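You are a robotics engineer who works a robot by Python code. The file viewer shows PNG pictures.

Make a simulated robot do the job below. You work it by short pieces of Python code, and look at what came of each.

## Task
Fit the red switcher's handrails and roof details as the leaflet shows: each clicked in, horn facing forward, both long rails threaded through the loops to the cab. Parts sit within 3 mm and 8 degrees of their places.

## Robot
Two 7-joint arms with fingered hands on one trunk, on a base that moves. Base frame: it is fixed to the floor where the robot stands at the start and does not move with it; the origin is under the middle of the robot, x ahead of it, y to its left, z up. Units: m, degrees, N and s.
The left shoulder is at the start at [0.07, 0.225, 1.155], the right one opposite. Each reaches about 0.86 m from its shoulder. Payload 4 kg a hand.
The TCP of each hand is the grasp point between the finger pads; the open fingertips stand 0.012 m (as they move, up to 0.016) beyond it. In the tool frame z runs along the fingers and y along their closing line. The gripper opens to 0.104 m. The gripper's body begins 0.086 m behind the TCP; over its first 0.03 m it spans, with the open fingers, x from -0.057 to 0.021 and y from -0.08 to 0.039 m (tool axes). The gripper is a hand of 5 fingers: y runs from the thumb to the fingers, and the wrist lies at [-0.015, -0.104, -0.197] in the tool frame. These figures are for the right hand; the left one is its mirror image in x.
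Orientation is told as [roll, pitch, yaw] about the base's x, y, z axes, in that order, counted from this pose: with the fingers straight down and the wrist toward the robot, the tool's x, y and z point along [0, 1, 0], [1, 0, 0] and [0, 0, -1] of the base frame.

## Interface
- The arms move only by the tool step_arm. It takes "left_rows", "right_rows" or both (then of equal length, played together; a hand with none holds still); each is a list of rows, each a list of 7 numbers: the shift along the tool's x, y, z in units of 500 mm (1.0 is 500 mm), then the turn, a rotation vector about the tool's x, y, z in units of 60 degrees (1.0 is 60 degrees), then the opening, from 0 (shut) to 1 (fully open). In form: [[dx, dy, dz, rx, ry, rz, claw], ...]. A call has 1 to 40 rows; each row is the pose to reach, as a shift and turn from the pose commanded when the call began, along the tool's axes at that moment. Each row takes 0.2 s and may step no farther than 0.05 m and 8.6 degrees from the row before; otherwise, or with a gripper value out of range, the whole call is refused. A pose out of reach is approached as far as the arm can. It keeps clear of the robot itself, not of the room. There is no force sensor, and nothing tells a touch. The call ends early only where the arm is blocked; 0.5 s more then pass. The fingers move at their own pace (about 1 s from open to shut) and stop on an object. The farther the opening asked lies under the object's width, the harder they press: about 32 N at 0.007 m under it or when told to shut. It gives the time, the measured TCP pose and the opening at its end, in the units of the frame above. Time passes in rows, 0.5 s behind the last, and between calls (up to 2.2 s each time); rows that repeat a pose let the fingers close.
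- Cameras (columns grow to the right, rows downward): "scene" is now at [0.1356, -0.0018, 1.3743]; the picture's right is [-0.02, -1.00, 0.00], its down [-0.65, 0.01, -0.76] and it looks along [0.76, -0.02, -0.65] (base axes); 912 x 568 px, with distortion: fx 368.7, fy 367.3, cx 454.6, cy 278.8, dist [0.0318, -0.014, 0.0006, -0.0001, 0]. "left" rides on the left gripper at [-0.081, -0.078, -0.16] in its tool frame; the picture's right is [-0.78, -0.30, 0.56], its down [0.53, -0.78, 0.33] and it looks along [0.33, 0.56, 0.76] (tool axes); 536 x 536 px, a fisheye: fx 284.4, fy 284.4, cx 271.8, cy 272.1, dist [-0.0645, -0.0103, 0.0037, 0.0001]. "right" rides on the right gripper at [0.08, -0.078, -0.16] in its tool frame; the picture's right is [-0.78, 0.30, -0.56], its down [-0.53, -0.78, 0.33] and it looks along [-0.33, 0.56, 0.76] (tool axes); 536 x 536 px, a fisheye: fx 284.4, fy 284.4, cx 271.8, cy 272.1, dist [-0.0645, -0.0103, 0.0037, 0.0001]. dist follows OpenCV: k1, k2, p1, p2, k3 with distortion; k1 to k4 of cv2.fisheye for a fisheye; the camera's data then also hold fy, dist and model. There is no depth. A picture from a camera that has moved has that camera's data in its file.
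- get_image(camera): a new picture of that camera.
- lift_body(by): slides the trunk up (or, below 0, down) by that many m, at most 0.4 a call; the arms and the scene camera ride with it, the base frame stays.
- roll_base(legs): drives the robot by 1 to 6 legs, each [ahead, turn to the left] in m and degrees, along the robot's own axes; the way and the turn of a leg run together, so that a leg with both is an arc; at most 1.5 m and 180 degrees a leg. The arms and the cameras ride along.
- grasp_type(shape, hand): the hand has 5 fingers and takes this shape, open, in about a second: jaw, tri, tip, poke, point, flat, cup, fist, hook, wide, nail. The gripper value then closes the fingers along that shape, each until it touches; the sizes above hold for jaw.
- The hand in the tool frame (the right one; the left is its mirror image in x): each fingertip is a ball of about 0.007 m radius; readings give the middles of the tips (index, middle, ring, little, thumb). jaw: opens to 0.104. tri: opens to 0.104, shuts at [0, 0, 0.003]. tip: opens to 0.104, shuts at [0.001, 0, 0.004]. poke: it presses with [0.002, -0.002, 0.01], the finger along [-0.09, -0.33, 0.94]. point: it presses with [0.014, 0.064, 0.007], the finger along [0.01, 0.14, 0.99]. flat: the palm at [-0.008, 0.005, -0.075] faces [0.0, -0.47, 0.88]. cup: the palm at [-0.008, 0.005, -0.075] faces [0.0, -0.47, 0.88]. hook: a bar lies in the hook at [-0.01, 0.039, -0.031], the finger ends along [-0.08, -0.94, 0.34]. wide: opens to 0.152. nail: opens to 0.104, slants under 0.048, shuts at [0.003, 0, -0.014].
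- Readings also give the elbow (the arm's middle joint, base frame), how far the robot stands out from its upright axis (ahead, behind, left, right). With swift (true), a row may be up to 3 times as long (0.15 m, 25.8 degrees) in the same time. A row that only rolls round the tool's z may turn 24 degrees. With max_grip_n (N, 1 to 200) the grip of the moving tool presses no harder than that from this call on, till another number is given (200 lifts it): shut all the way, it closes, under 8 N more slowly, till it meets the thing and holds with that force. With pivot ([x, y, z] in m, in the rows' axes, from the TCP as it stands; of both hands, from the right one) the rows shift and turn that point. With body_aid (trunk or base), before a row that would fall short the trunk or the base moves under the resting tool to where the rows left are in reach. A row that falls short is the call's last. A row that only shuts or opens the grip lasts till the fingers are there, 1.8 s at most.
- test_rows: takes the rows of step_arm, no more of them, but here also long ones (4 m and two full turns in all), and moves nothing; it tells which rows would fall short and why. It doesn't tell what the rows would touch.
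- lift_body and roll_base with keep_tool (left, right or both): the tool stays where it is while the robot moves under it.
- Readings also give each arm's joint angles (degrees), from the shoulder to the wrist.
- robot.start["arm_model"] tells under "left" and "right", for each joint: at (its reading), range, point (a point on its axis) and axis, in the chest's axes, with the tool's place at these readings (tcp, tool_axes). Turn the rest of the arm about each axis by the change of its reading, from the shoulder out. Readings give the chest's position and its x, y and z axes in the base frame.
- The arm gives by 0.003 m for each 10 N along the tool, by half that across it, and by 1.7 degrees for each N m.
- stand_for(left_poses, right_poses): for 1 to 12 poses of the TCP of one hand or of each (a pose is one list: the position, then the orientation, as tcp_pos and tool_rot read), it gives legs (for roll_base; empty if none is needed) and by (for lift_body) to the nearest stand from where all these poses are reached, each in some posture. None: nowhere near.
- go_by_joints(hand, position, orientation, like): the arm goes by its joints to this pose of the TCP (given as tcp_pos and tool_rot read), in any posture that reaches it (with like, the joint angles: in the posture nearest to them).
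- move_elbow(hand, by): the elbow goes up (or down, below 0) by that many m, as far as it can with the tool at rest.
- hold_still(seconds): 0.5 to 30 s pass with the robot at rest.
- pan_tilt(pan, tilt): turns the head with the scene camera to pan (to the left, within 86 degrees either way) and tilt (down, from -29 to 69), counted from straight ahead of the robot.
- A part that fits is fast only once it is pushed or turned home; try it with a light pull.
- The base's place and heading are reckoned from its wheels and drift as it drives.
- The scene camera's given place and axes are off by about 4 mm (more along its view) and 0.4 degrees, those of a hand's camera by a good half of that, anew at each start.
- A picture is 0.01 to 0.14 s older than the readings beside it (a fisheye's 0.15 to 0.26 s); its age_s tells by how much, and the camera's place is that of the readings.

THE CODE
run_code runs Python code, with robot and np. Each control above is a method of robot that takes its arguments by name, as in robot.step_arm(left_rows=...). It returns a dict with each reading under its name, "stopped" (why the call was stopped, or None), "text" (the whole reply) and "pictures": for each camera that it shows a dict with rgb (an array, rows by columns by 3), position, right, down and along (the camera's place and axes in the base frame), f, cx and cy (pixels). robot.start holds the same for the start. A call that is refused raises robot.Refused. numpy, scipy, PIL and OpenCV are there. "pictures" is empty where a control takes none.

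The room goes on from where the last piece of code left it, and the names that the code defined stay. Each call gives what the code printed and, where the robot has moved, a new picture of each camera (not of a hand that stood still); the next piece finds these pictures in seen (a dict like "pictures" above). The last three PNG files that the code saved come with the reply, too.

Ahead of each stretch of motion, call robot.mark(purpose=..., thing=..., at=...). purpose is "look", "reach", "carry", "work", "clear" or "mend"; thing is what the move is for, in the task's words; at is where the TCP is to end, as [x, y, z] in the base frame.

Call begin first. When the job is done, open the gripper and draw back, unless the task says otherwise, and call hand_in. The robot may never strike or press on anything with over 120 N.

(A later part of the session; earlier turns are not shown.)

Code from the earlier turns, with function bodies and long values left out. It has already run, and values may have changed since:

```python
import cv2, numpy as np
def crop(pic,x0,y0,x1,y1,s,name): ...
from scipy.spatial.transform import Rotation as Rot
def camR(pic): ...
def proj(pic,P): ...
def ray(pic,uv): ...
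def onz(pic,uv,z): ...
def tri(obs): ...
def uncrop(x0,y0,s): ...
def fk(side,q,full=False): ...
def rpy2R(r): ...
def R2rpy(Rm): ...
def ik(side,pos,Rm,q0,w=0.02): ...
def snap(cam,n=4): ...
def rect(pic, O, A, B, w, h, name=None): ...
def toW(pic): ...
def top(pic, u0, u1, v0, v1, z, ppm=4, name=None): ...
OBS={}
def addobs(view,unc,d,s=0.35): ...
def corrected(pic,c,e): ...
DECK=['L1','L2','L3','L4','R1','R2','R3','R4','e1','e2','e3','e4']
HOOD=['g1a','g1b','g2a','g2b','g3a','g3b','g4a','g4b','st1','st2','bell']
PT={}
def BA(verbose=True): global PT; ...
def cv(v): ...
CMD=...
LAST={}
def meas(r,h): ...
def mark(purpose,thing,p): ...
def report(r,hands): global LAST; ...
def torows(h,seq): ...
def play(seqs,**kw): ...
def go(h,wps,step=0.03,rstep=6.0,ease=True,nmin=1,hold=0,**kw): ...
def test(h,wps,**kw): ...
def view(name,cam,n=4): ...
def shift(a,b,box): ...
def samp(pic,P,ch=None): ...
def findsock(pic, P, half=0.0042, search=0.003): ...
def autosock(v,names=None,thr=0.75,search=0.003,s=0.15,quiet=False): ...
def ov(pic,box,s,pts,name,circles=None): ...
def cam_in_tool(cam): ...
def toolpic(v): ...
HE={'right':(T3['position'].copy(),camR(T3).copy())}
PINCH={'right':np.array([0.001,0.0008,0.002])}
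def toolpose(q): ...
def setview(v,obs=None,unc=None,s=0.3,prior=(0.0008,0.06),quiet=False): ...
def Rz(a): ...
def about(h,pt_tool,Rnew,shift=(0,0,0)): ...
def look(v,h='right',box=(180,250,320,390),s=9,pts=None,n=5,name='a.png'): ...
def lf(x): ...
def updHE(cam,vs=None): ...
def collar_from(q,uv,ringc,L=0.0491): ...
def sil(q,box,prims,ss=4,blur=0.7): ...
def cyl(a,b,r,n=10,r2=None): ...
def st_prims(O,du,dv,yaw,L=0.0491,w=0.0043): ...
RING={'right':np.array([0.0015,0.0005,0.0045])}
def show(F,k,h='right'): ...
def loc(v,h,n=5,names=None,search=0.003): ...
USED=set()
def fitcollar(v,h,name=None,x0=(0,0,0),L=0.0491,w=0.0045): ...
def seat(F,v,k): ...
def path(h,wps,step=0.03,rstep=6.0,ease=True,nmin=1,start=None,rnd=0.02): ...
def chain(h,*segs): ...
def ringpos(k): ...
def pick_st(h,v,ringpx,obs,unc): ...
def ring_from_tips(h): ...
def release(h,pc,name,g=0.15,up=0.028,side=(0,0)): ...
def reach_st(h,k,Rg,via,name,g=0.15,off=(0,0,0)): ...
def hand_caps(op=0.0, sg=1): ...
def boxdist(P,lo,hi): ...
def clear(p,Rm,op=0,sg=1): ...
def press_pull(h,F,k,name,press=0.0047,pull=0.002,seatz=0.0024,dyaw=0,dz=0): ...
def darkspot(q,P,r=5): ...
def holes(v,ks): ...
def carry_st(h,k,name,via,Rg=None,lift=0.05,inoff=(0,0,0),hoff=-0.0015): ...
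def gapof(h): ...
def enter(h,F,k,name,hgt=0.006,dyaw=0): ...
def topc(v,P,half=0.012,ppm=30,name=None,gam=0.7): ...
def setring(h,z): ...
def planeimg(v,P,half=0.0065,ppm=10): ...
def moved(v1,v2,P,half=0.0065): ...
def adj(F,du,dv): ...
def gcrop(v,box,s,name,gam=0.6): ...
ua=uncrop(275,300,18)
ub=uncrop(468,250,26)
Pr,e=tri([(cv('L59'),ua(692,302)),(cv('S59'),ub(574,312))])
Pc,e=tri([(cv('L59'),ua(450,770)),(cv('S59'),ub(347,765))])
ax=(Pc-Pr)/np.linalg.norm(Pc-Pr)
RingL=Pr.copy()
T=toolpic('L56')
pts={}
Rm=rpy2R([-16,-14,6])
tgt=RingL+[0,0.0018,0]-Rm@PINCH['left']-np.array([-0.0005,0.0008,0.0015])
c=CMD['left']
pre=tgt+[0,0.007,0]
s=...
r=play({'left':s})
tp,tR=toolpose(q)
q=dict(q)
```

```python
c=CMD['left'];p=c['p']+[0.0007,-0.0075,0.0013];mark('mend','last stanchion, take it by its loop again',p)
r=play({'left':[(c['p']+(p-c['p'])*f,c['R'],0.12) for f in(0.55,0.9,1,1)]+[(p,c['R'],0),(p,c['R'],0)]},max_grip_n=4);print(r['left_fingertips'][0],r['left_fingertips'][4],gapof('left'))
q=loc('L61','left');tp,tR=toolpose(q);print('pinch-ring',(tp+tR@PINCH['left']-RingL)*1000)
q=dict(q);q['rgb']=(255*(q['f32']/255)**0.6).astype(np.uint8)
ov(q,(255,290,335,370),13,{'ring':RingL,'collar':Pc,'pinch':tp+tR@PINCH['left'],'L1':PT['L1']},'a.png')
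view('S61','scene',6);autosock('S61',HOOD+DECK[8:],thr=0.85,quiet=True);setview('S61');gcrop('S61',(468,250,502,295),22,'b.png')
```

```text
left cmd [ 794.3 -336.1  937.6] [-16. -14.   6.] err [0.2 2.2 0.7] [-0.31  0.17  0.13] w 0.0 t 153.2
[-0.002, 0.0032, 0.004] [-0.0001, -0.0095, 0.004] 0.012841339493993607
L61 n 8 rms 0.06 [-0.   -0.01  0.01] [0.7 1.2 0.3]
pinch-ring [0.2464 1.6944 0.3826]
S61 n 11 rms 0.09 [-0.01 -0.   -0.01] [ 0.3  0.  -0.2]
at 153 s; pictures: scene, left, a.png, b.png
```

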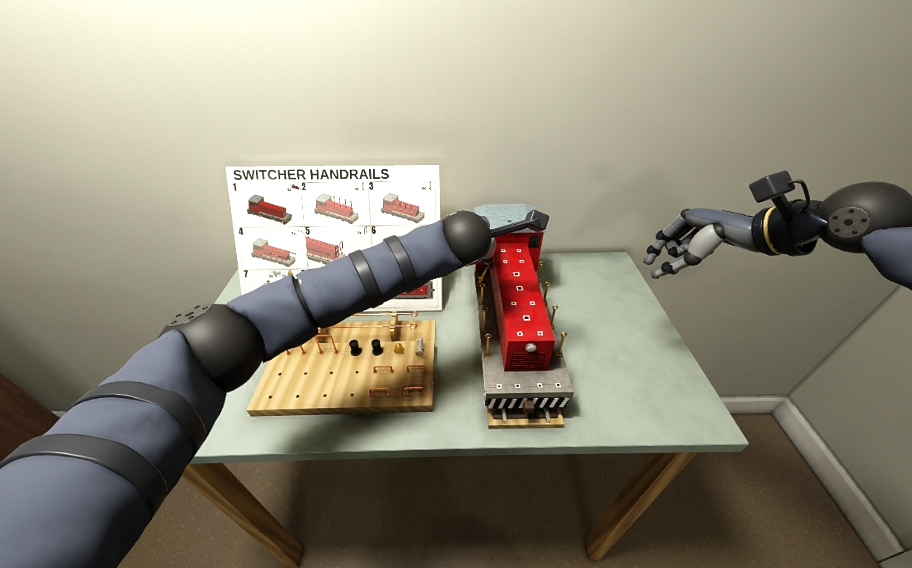

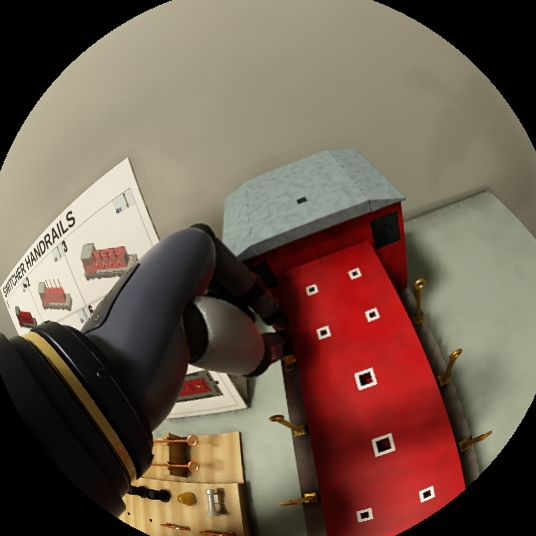

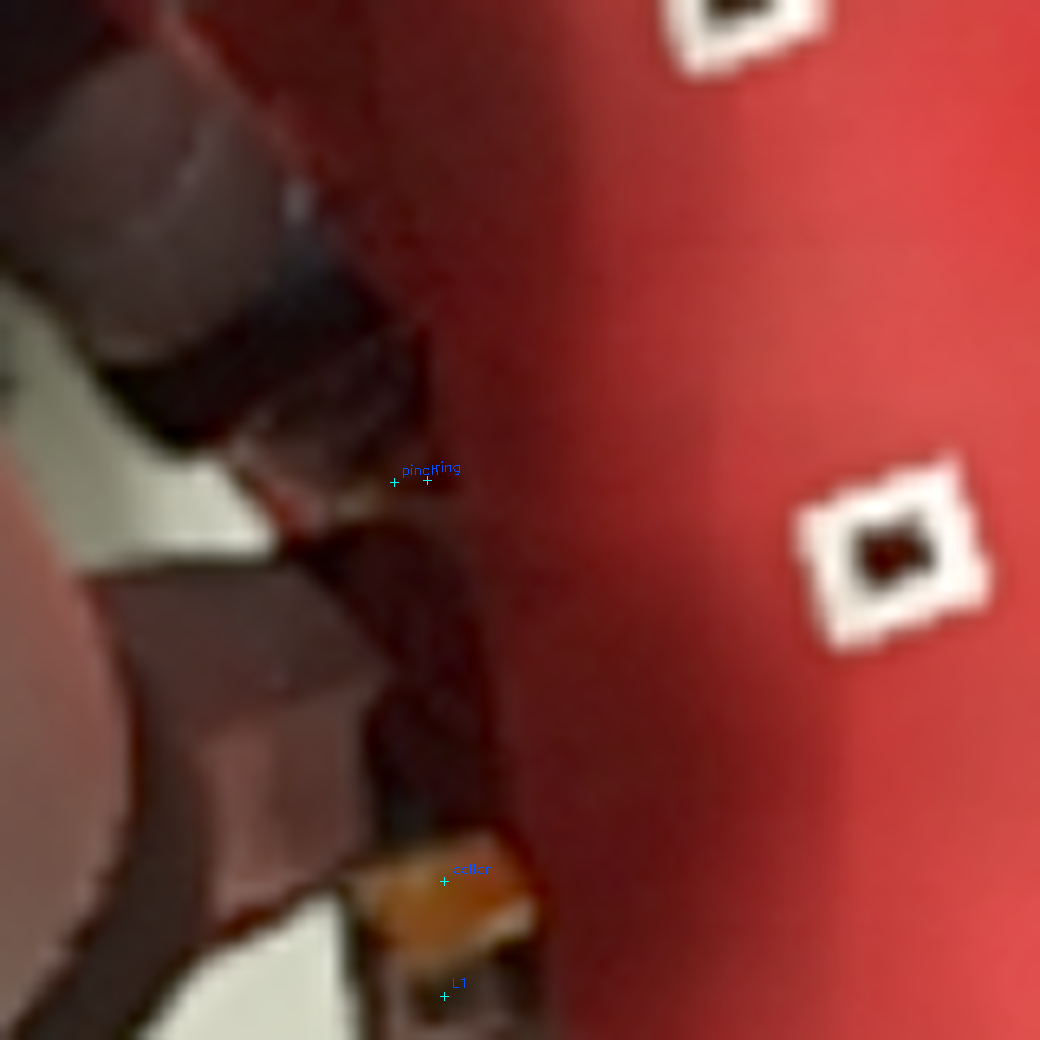

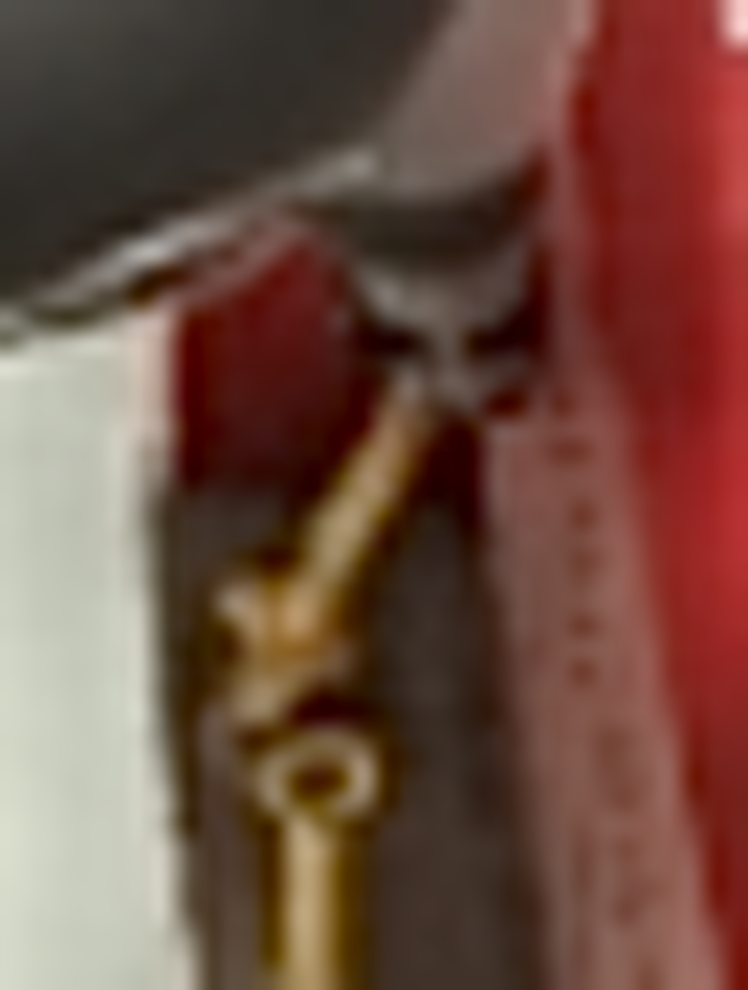

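```python
q=loc('L62','left'); view('S62','scene',6)
gcrop('L62',(190,230,370,400),6,'a.png',0.7)
gcrop('S62',(460,240,520,300),16,'b.png',0.7)
view('R62','right'); gcrop('R62',(0,0,536,536),2,'c.png',0.8)
tp,tR=toolpose(cv('L62'));print(tp*1000,R2rpy(tR),(tp-CMD['left']['p'])*1000,PT['L1'])
```

```text
L62 n 8 rms 0.05 [-0.   -0.01  0.01] [0.7 1.2 0.3]
[ 793.3848 -334.9172  938.1564] [-16.3514 -13.7789   6.1718] [-0.9432  1.2157  0.5695] [ 0.7938 -0.3197  0.8772]
at 153 s; pictures: a.png, b.png, c.png
```

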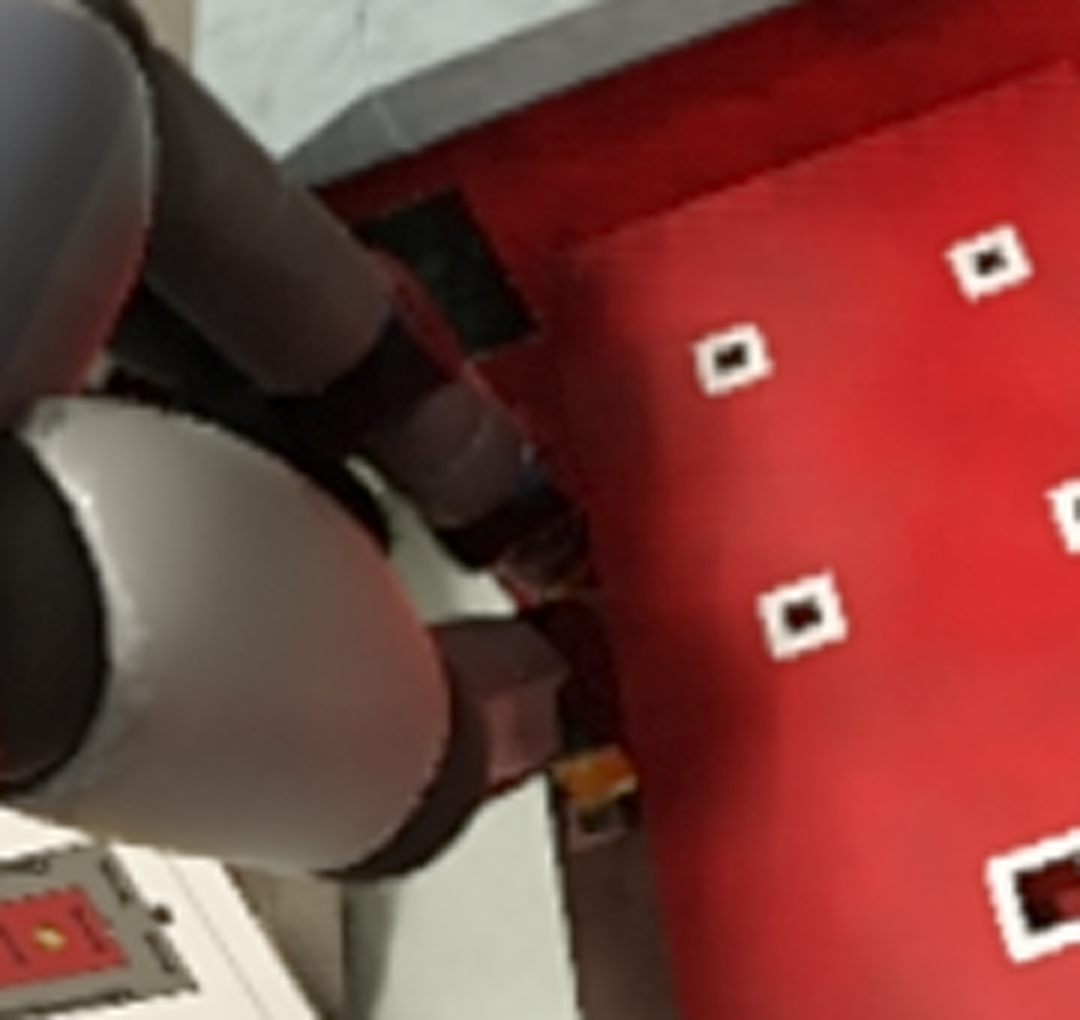

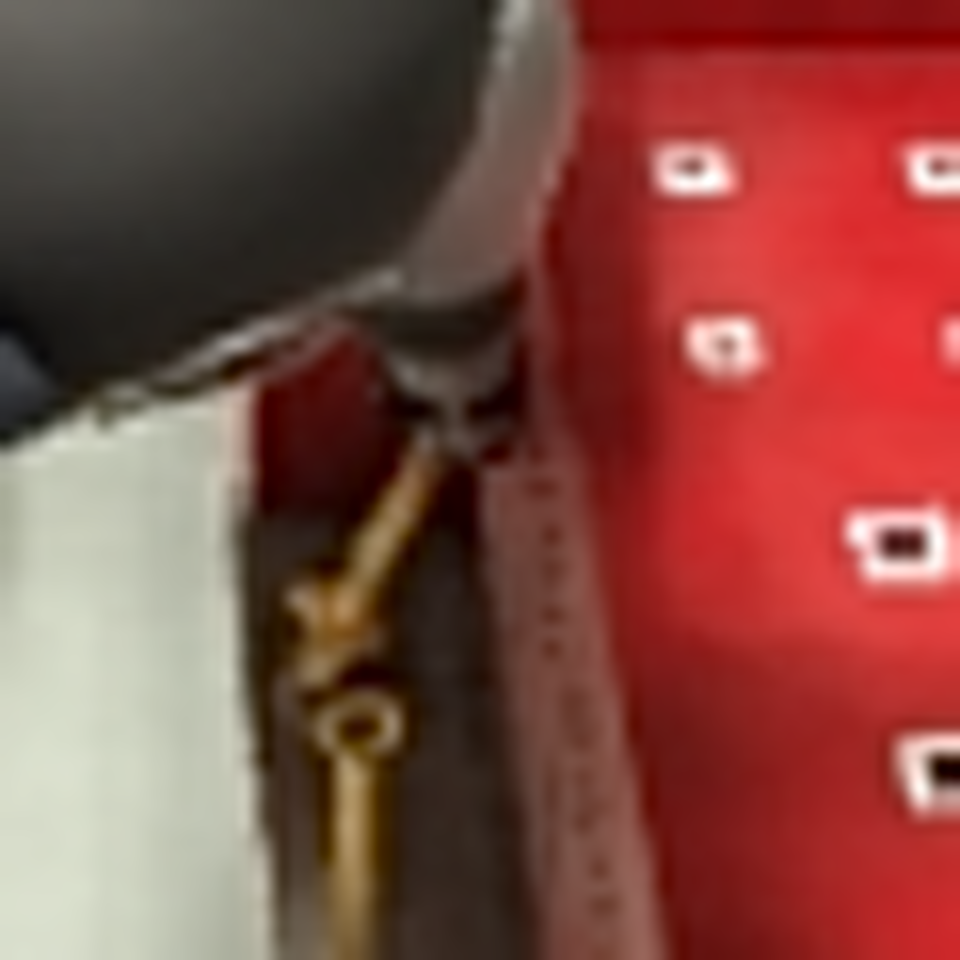

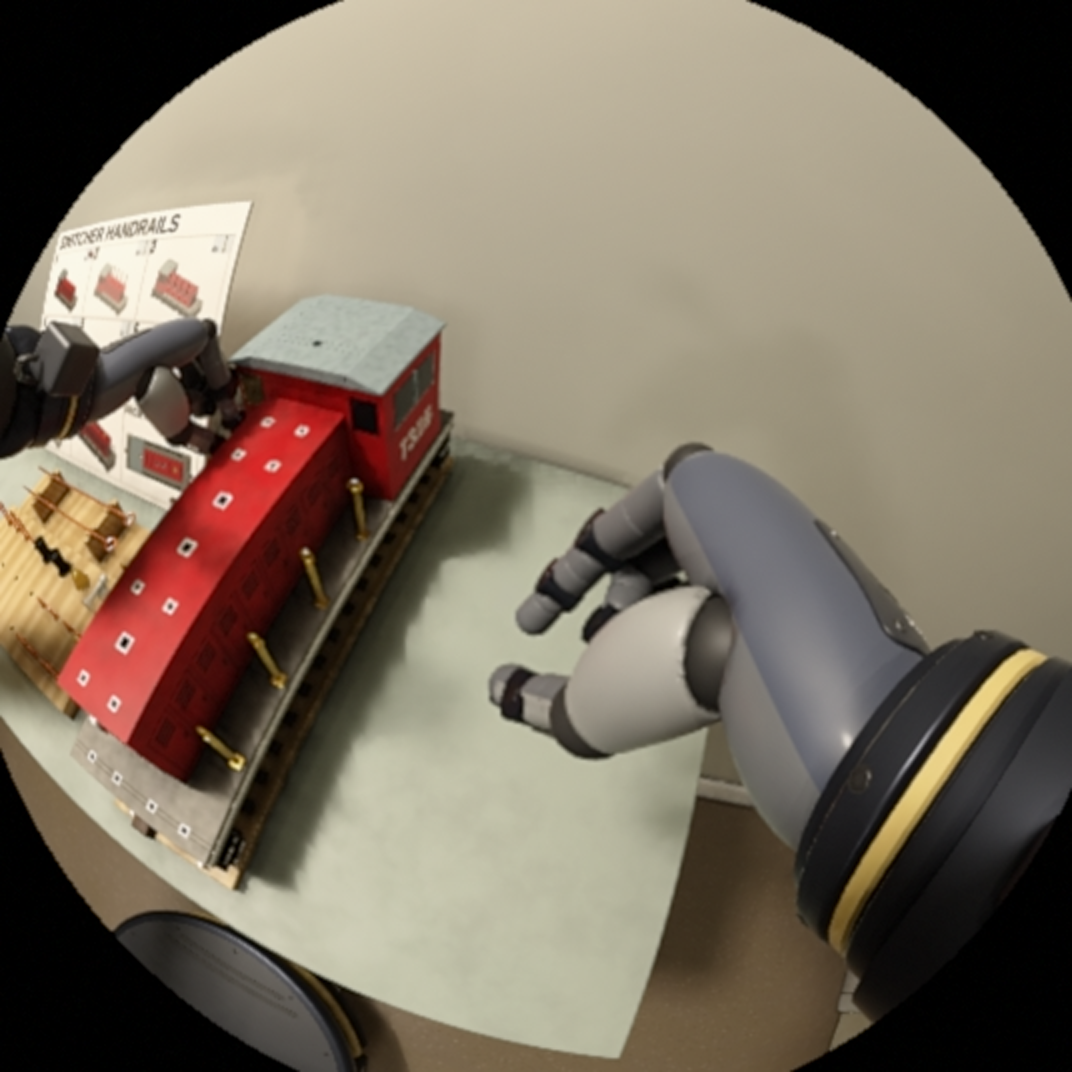

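```python
L1=PT['L1'];ring=L1+np.array([0.5,-19.3,56.8])/1000;tipp=L1+np.array([2.6,-0.7,0])/1000
ringT=tR.T@(ring-tp);print('ring in tool',ringT*1000)
d=(tipp-ring)/np.linalg.norm(tipp-ring);ax=np.cross(d,[0,0,-1]);Rr=Rot.from_rotvec(ax/np.linalg.norm(ax)*np.arcsin(np.linalg.norm(ax))).as_matrix()
Rn=Rr@CMD['left']['R'];print(R2rpy(Rn)); print('tool y',Rn[:,1],'tool z',Rn[:,2], 'axis in tool',tR.T@d)
a,b=np.array(LAST['left_fingertips'][0]),np.array(LAST['left_fingertips'][4]);print('closing line',Rn@(a-b)/np.linalg.norm(a-b))
RING['left']=np.array([-0.0013,-0.003,0.0042])
hov=L1+[0,0,0.0655]-Rn@RING['left']
c=CMD['left']
s=chain('left',([(c['p']+[0,0.0015,0.003],None,0)],dict(step=0.004,ease=False)),([(hov,Rn,0)],dict(step=0.008,rstep=4.5)))
s+=[s[-1]]
for p,Rm,g in s: print((p*1000).round(1),R2rpy(Rm).round(1),clear(p,Rm,0,-1),((p+Rm@(RING['left']+tR.T@d*0.06)-L1)*1000).round(1))
print(clear(hov-[0,0,0.02],Rn,0,-1))
print(robot.test_rows(left_rows=torows('left',s))['text'])
```

```text
ring in tool [-2.7879 -0.5275  5.1809]
[-34.0502  -9.4588   9.7017]
tool y [0.9723 0.1662 0.1643] tool z [ 0.2286 -0.529  -0.8173] axis in tool [ 0.5574 -0.1598  0.8147]
closing line [0.9688 0.0413 0.2442]
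[ 794.3 -334.6  940.6] [-16. -14.   6.] {'cab': 9.4, 'roof': 5.2, 'roof2': 7.4, 'hood': 0.3} [1.1 1.5 2.3]
[ 794.5 -332.7  941.1] [-17.9 -13.6   6.4] {'cab': 9.2, 'roof': 5.0, 'roof2': 9.0, 'hood': 2.1} [1.  1.4 2.3]
[ 794.7 -329.4  942.1] [-21.1 -12.8   7.2] {'cab': 8.7, 'roof': 4.5, 'roof2': 12.4, 'hood': 5.2} [0.8 1.2 2.5]
[ 795.  -325.3  943.2] [-25.1 -11.9   8. ] {'cab': 8.2, 'roof': 3.9, 'roof2': 17.0, 'hood': 9.0} [0.7 1.  3.1]
[ 795.3 -321.2  944.4] [-29.  -10.8   8.8] {'cab': 9.6, 'roof': 4.1, 'roof2': 21.7, 'hood': 12.9} [0.5 0.7 3.9]
[ 795.6 -317.8  945.3] [-32.2 -10.    9.4] {'cab': 11.7, 'roof': 6.1, 'roof2': 25.4, 'hood': 16.0} [0.3 0.5 4.9]
[ 795.7 -315.9  945.9] [-34.1  -9.5   9.7] {'cab': 12.8, 'roof': 7.6, 'roof2': 27.5, 'hood': 17.8} [0.2 0.4 5.5]
[ 795.7 -315.9  945.9] [-34.1  -9.5   9.7] {'cab': 12.8, 'roof': 7.6, 'roof2': 27.5, 'hood': 17.8} [0.2 0.4 5.5]
{'cab': 12.8, 'roof': 13.8, 'roof2': 34.4, 'hood': 17.8}
every row is in reach
left fingertips at the last pose, as now bent (base frame): [[0.847, -0.152, 0.944], [0.821, -0.12, 0.983], [0.811, -0.104, 0.979], [0.806, -0.093, 0.978], [0.834, -0.155, 0.942]]
at 153 s; pictures: scene
```

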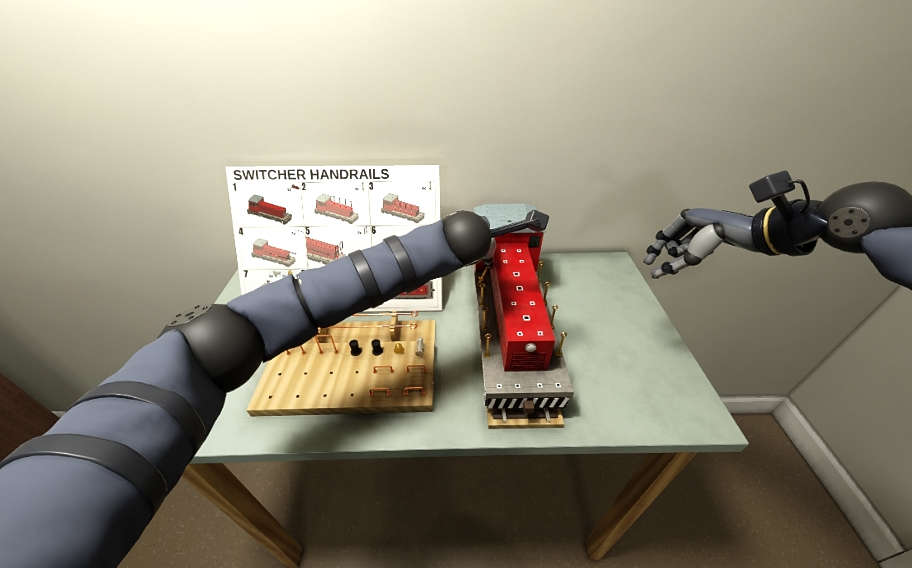

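```python
mark('mend','near stanchion by the cab: stand it upright over its socket',hov)
r=play({'left':s},max_grip_n=4);print(r['left_fingertips'][0],r['left_fingertips'][4],gapof('left'))
q=loc('L63','left'); view('S63','scene',6)
gcrop('L63',(190,230,370,400),6,'a.png',0.6)
gcrop('S63',(460,240,520,300),16,'b.png',0.7)
view('R63','right'); gcrop('R63',(60,170,150,250),12,'c.png',0.7)
tp,tR=toolpose(cv('L63'));print(tp*1000,R2rpy(tR),(tp-CMD['left']['p'])*1000)
```

```text
left cmd [ 795.7 -315.9  945.9] [-34.1  -9.5   9.7] err [-0.4  1.4 -0.3] [0.02 0.16 0.21] w 0.0 t 154.9
[-0.002, 0.0032, 0.004] [-0.0001, -0.0095, 0.004] 0.012841339493993607
L63 n 8 rms 0.23 [ 0.02 -0.03  0.09] [ 1.8  1.1 -3.6]
[ 794.4936 -316.3069  943.6797] [-34.0798  -9.467    9.828 ] [-1.2109 -0.4344 -2.1927]
at 155 s; pictures: scene, left, a.png, b.png, c.png
```

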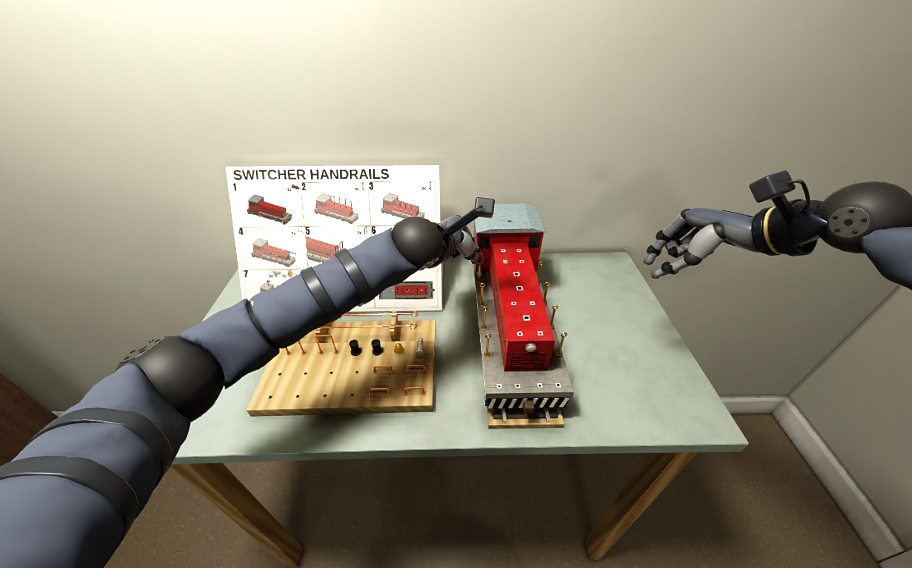

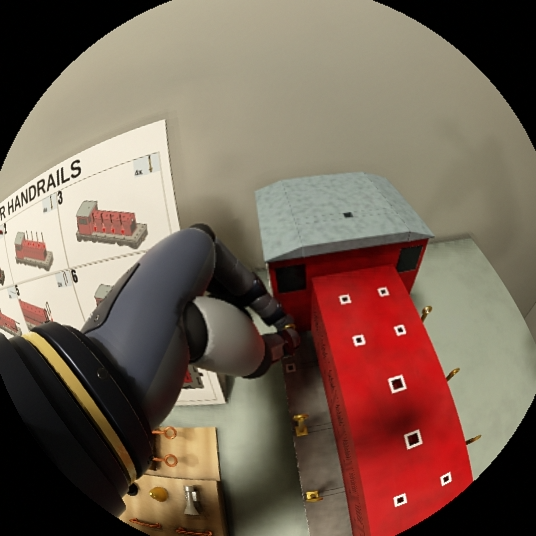

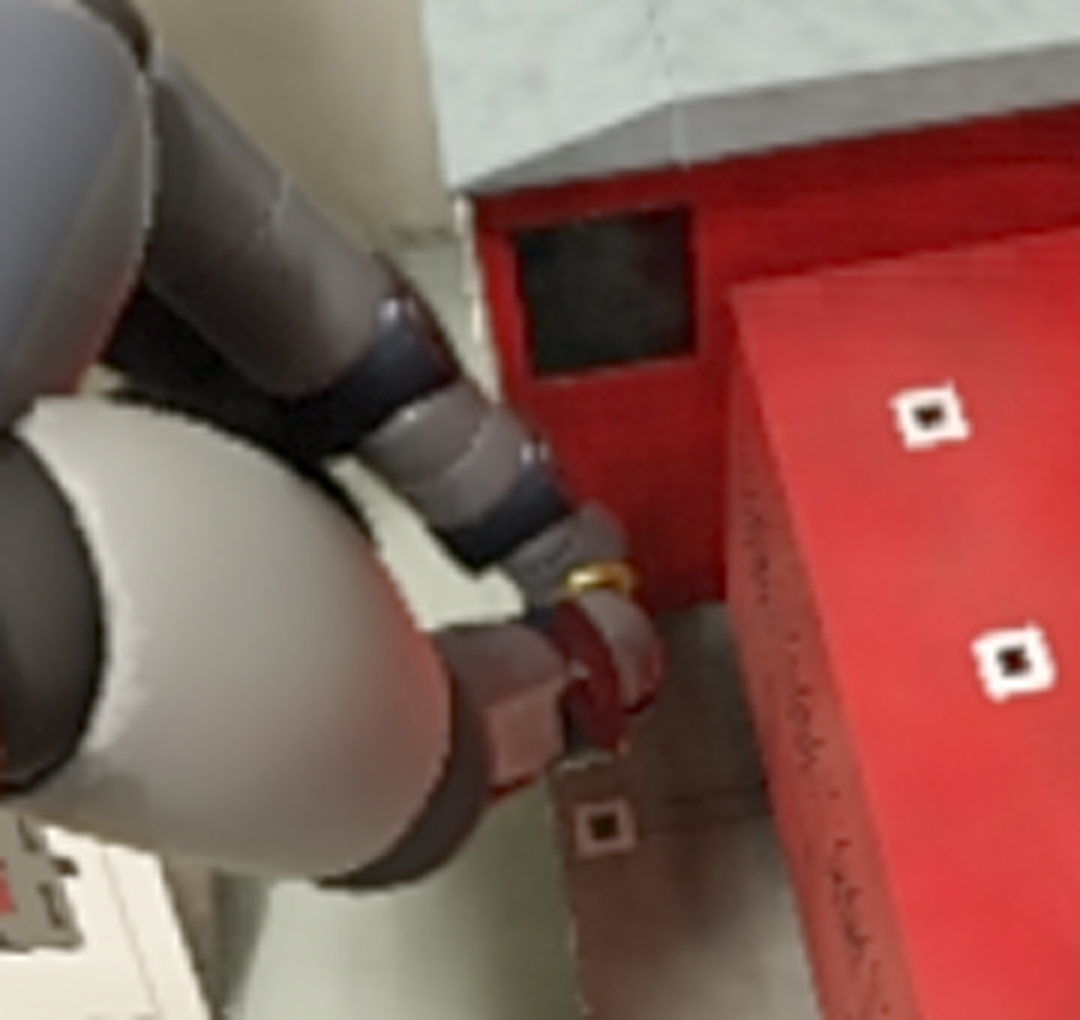

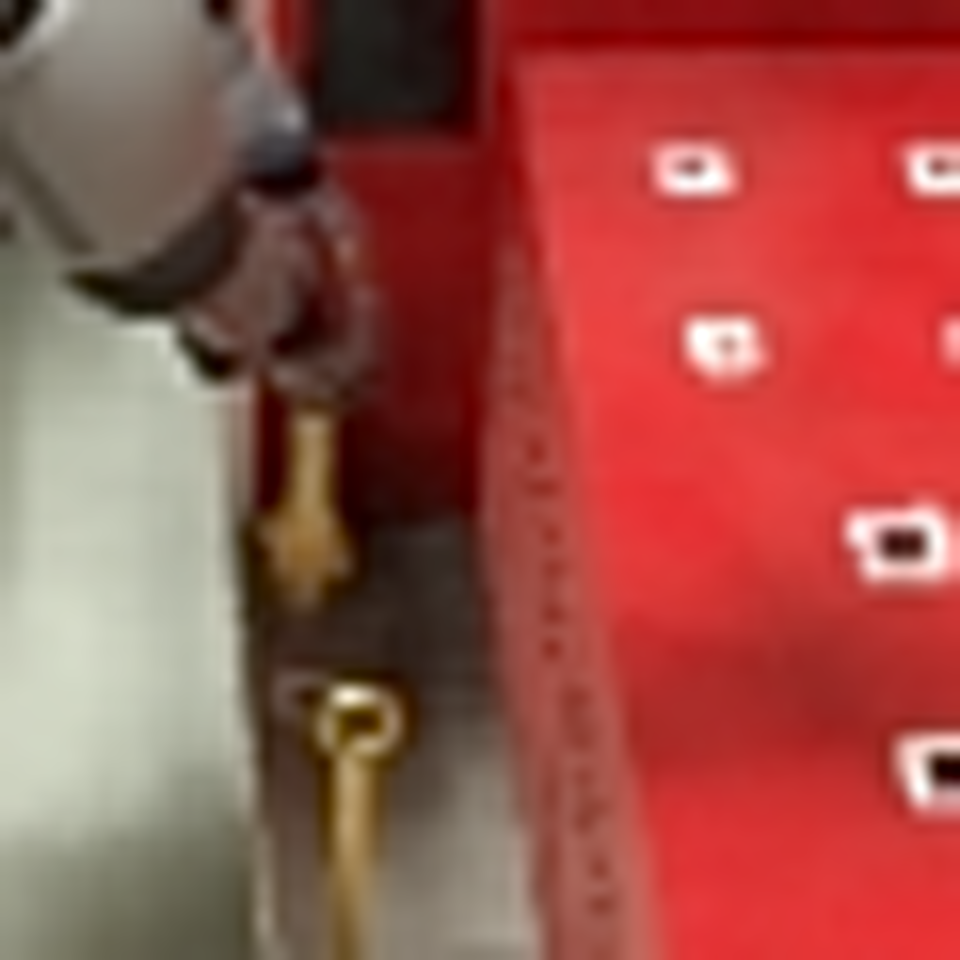

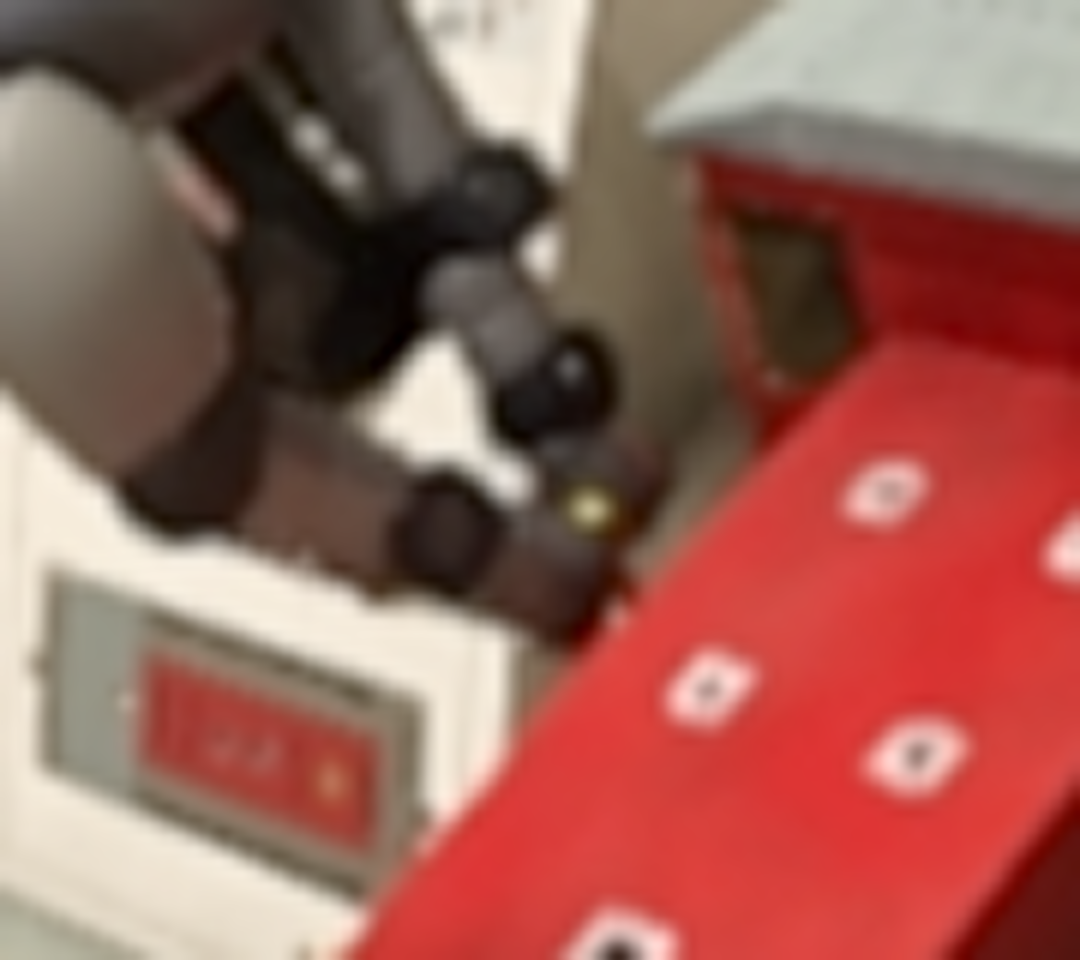

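```python
autosock('L63',HOOD+['L1'],thr=0.8,search=0.004);setview('L63',prior=(0.0015,0.1))
q=cv('L63');print([(k,(proj(q,PT[k])[0]-OBS[(v,k)][0]).round(2)) for v,k in OBS if v=='L63'])
tp,tR=toolpose(q);print(tp*1000,R2rpy(tR),(tp-CMD['left']['p'])*1000)
autosock('S63',HOOD+DECK[8:],thr=0.75);setview('S63',prior=(0.001,0.06))
autosock('R63',HOOD+DECK[8:],thr=0.75);setview('R63',prior=(0.001,0.06))
P,e=tri([(q,uncrop(190,230,6)(602,578)),(cv('R63'),uncrop(60,170,12)(592,508))]);print('ring top',(P-L1)*1000,e)
O=tp+tR@RING['left'];print('ring',(O-L1)*1000)
qs=cv('S63')
for nm,xy,Ln in(('collar',(307,545),0.0485),('tip',(297,600),0.059)):
    d=ray(qs,uncrop(460,240,16)(*xy))[0];w=qs['position']-O;b=w@d;disc=b*b-(w@w-Ln**2)
    for sgn in(-1,1): print(nm,((qs['position']+(-b+sgn*np.sqrt(disc))*d-L1)*1000).round(1))
ov(qs,(460,240,520,300),16,{'L1':L1,'O':O,'c':O-[0,0,0.0485],'L2':PT['L2']+[0,0,0.0495]},'b.png');
```

```text
L63 g1a:0.97(-0.4,0.2) g1b:0.97(0.3,-0.2) g2a:0.97(-0.3,0.2) g2b:0.97(0.2,-0.2) g3a:0.96(0.1,0.1) g3b:0.97(-0.1,-0.2) st1:0.96(0.0,0.0) st2:0.93(-0.0,0.0) [L1:0.58]
L63 n 8 rms 0.21 [ 0.02 -0.1   0.18] [ 1.7  0.8 -3.5]
[('g1a', array([ 0.03, -0.42])), ('g1b', array([-0.09,  0.3 ])), ('g2a', array([ 0.1 , -0.37])), ('g2b', array([-0.2 ,  0.26])), ('g3a', array([0.23, 0.06])), ('g3b', array([-0.29,  0.03])), ('st1', array([0.08, 0.04])), ('st2', array([ 0.03, -0.03]))]
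[ 794.5136 -316.3005  943.8164] [-33.966   -9.4973   9.797 ] [-1.1909 -0.4279 -2.056 ]
S63 g1a:0.88(0.4,-0.2) g1b:0.91(-0.4,0.0) g2a:0.93(0.5,0.2) g2b:0.95(-0.0,-0.2) g3a:0.96(0.0,0.0) g3b:0.97(-0.2,0.0) g4a:0.97(-0.2,-0.0) g4b:0.96(-0.0,-0.2) st1:0.94(0.1,0.0) st2:0.94(0.6,-0.0) bell:0.94(-0.1,-0.1) e1:0.82(-0.0,-0.0) [e2:0.75] e3:0.82(-0.1,0.0) [e4:0.68]
S63 n 13 rms 0.09 [-0.01  0.   -0.  ] [ 0.3  0.  -0.2]
R63 g1a:0.86(1.9,3.8) g1b:0.87(2.0,3.6) g2a:0.89(1.7,3.8) g2b:0.89(1.5,3.2) g3a:0.92(0.7,3.1) g3b:0.94(0.8,3.1) g4a:0.95(0.4,3.0) g4b:0.97(0.4,2.8) st1:0.93(1.3,3.3) st2:0.91(0.9,3.2) bell:0.95(0.7,3.0) e1:0.90(0.2,2.7) e2:0.93(0.4,2.7) e3:0.95(0.3,2.5) e4:0.92(0.3,2.5)
R63 n 15 rms 0.06 [-0.1   0.04  0.04] [-0.3 -1.6 -1.2]
ring top [-1.5457 -3.2715 70.0825] [array([ 0. , -1.1]), array([-0.2,  0.5])]
ring [-1.1823 -0.4266 63.4374]
collar [-49.2   5.9  66.4]
collar [10.5 -0.1 16.4]
tip [-59.5   7.8  67. ]
tip [12.1  0.7  6. ]
at 155 s; pictures: b.png
```

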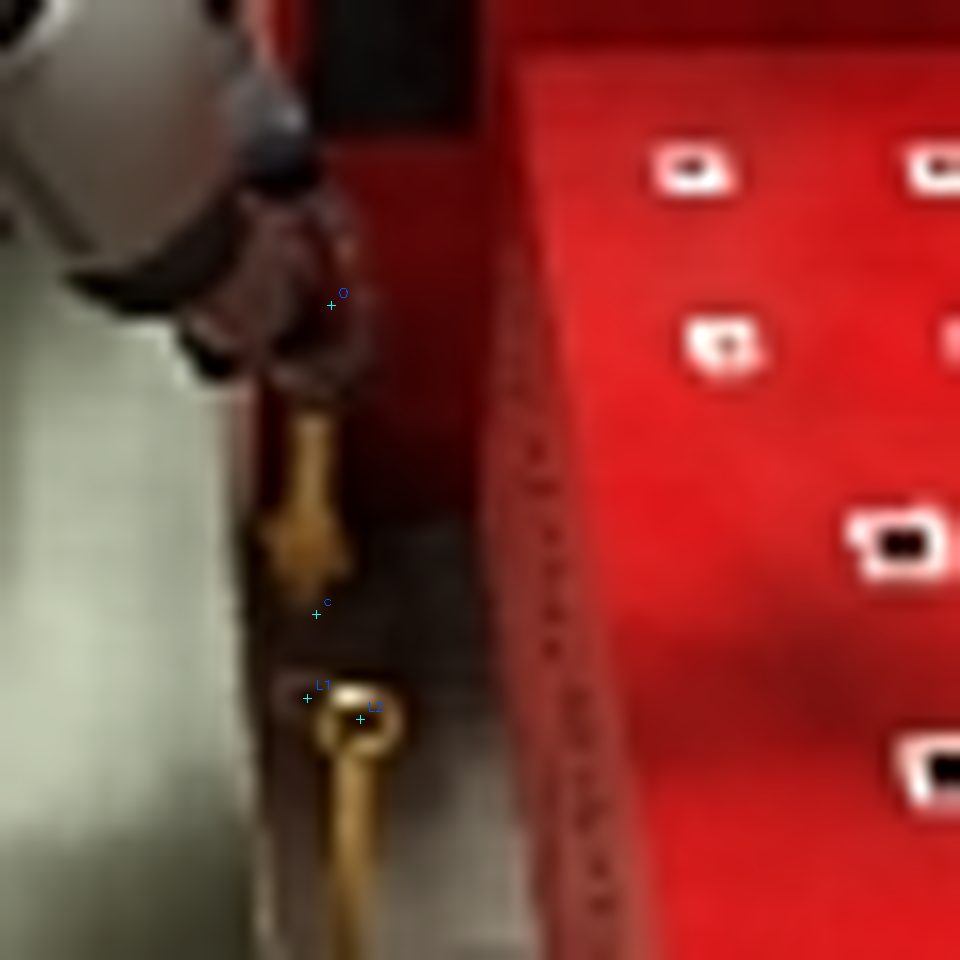

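```python
setview('L63',prior=(0.003,1.0));q=cv('L63');tp,tR=toolpose(q);print(tp*1000,R2rpy(tR),(tp-CMD['left']['p'])*1000)
Ry=lambda a: Rot.from_rotvec([0,np.radians(a),0]).as_matrix()
Rx=lambda a: Rot.from_rotvec([np.radians(a),0,0]).as_matrix()
Rn=Ry(13.0)@CMD['left']['R'];pn=about('left',RING['left'],Rn,[0.0008,0,0])
print(R2rpy(Rn),pn*1000,clear(pn,Rn,0,-1),clear(pn-[0,0,0.02],Rn,0,-1),clear(pn-[0,0,0.015],Rn,0.008,-1))
a,b=np.array(LAST['left_fingertips'][0]),np.array(LAST['left_fingertips'][4]);print('closing line',Rn@(a-b)/np.linalg.norm(a-b))
sl=path('left',[(pn,Rn,0)],rstep=3,nmin=6)
pr=np.array([0.725,-0.462,0.972]);Rr_=rpy2R((3,-3,0))
sr=path('right',[(pr,Rr_,0.12)],step=0.03);print(len(sl),len(sr))
print('cams',pr+Rr_@HE['right'][0],pn+Rn@HE['left'][0],clear(pr,Rr_,0.008,1))
n=max(len(sl),len(sr));sl+=[sl[-1]]*(n-len(sl));sr+=[sr[-1]]*(n-len(sr))
print(robot.test_rows(left_rows=torows('left',sl),right_rows=torows('right',sr))['text'])
```

```text
L63 n 8 rms 0.04 [-0.1  -1.09  1.13] [ 1.6 -2.9 -1.9]
[ 794.4929 -316.1204  945.4006] [-32.6004  -9.7734   9.5833] [-1.2116 -0.2478 -0.4718]
[-31.874    3.359    9.5852] [ 797.1775 -315.8726  945.3643] {'cab': 7.9, 'roof': 4.2, 'roof2': 27.1, 'hood': 17.8} {'cab': 7.9, 'roof': 11.8, 'roof2': 35.1, 'hood': 17.8} {'cab': 7.9, 'roof': 9.8, 'roof2': 33.1, 'hood': 17.8}
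closing line [0.9989 0.0413 0.02  ]
6 7
cams [ 0.6393 -0.3891  1.1328] [ 0.7307 -0.3099  1.126 ] {'cab': 77.7, 'roof': 72.5, 'roof2': 78.3, 'hood': 44.3}
every row is in reach
left fingertips at the last pose, as now bent (base frame): [[0.848, -0.152, 0.943], [0.83, -0.117, 0.986], [0.821, -0.101, 0.985], [0.815, -0.09, 0.984], [0.835, -0.155, 0.943]]
right fingertips at the last pose, as now bent (base frame): [[0.815, -0.304, 0.969], [0.798, -0.32, 1.018], [0.797, -0.337, 1.025], [0.799, -0.348, 1.032], [0.788, -0.311, 0.968]]
at 155 s; pictures: scene
```

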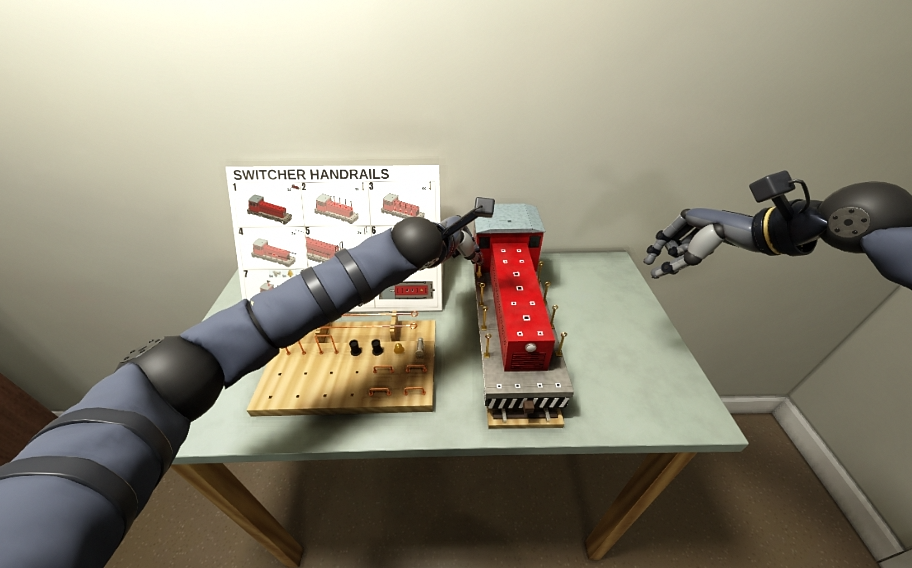

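```python
pr=np.array([0.725,-0.452,0.972])
sr=path('right',[(pr,Rr_,0.12)],step=0.028);sl=path('left',[(pn,Rn,0)],rstep=3,nmin=6)
mark('mend','near stanchion by the cab: hang it plumb over its socket (right camera watches the hidden pin)',pn)
sr+=[sr[-1]]
r=play({'left':sl,'right':sr});print(r['left_fingertips'][0],r['left_fingertips'][4],gapof('left'))
def loc2(v,h,names=None,prior=(0.002,0.5),search=0.004,thr=0.82):
    view(v,h,6);names=names or [k for k in HOOD+DECK[8:] if k not in USED]
    autosock(v,names,thr=thr,search=search,quiet=True);setview(v,prior=prior,quiet=True)
    autosock(v,names,thr=thr,search=0.002,quiet=True);setview(v,prior=prior);return cv(v)
q=loc2('L64','left');qr=loc2('R64','right');qs=loc2('S64','scene',prior=(0.001,0.06))
tp,tR=toolpose(q);O=tp+tR@RING['left'];print(tp*1000,R2rpy(tR),(tp-CMD['left']['p'])*1000,'ring',(O-L1)*1000)
gcrop('L64',(190,230,370,400),6,'a.png',0.6)
gcrop('S64',(460,240,520,300),16,'b.png',0.7)
c=proj(qr,L1+[0,0,0.025])[0].astype(int);print(c);bx=(c[0]-35,c[1]-40,c[0]+35,c[1]+35);gcrop('R64',bx,14,'c.png',0.55)
```

```text
left cmd [ 797.2 -315.9  945.4] [-31.9   3.4   9.6] err [-2.  -0.   0.3] [-0.07  0.23  0.22] w 0.0 t 157.6
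right cmd [ 725. -452.  972.] [ 3. -3. -0.] err [0.  1.3 0. ] [-0.1   0.   -0.11] w 0.0117 t 157.6
[-0.002, 0.0032, 0.004] [-0.0001, -0.0095, 0.004] 0.012841339493993607
L64 n 9 rms 0.02 [-0.01 -0.04  0.06] [0.8 0.3 0.2]
R64 n 11 rms 0.03 [ 0.03  0.1  -0.03] [ 0.7 -0.1 -0.1]
S64 n 13 rms 0.07 [0.   0.01 0.  ] [-0.1  0.1  0.1]
[ 795.8269 -315.1381  946.106 ] [-31.809    3.5768   9.7134] [-1.3507  0.7345  0.7417] ring [-0.553   0.7302 66.25  ]
[138 214]
at 158 s; pictures: scene, right, left, a.png, b.png, c.png
```

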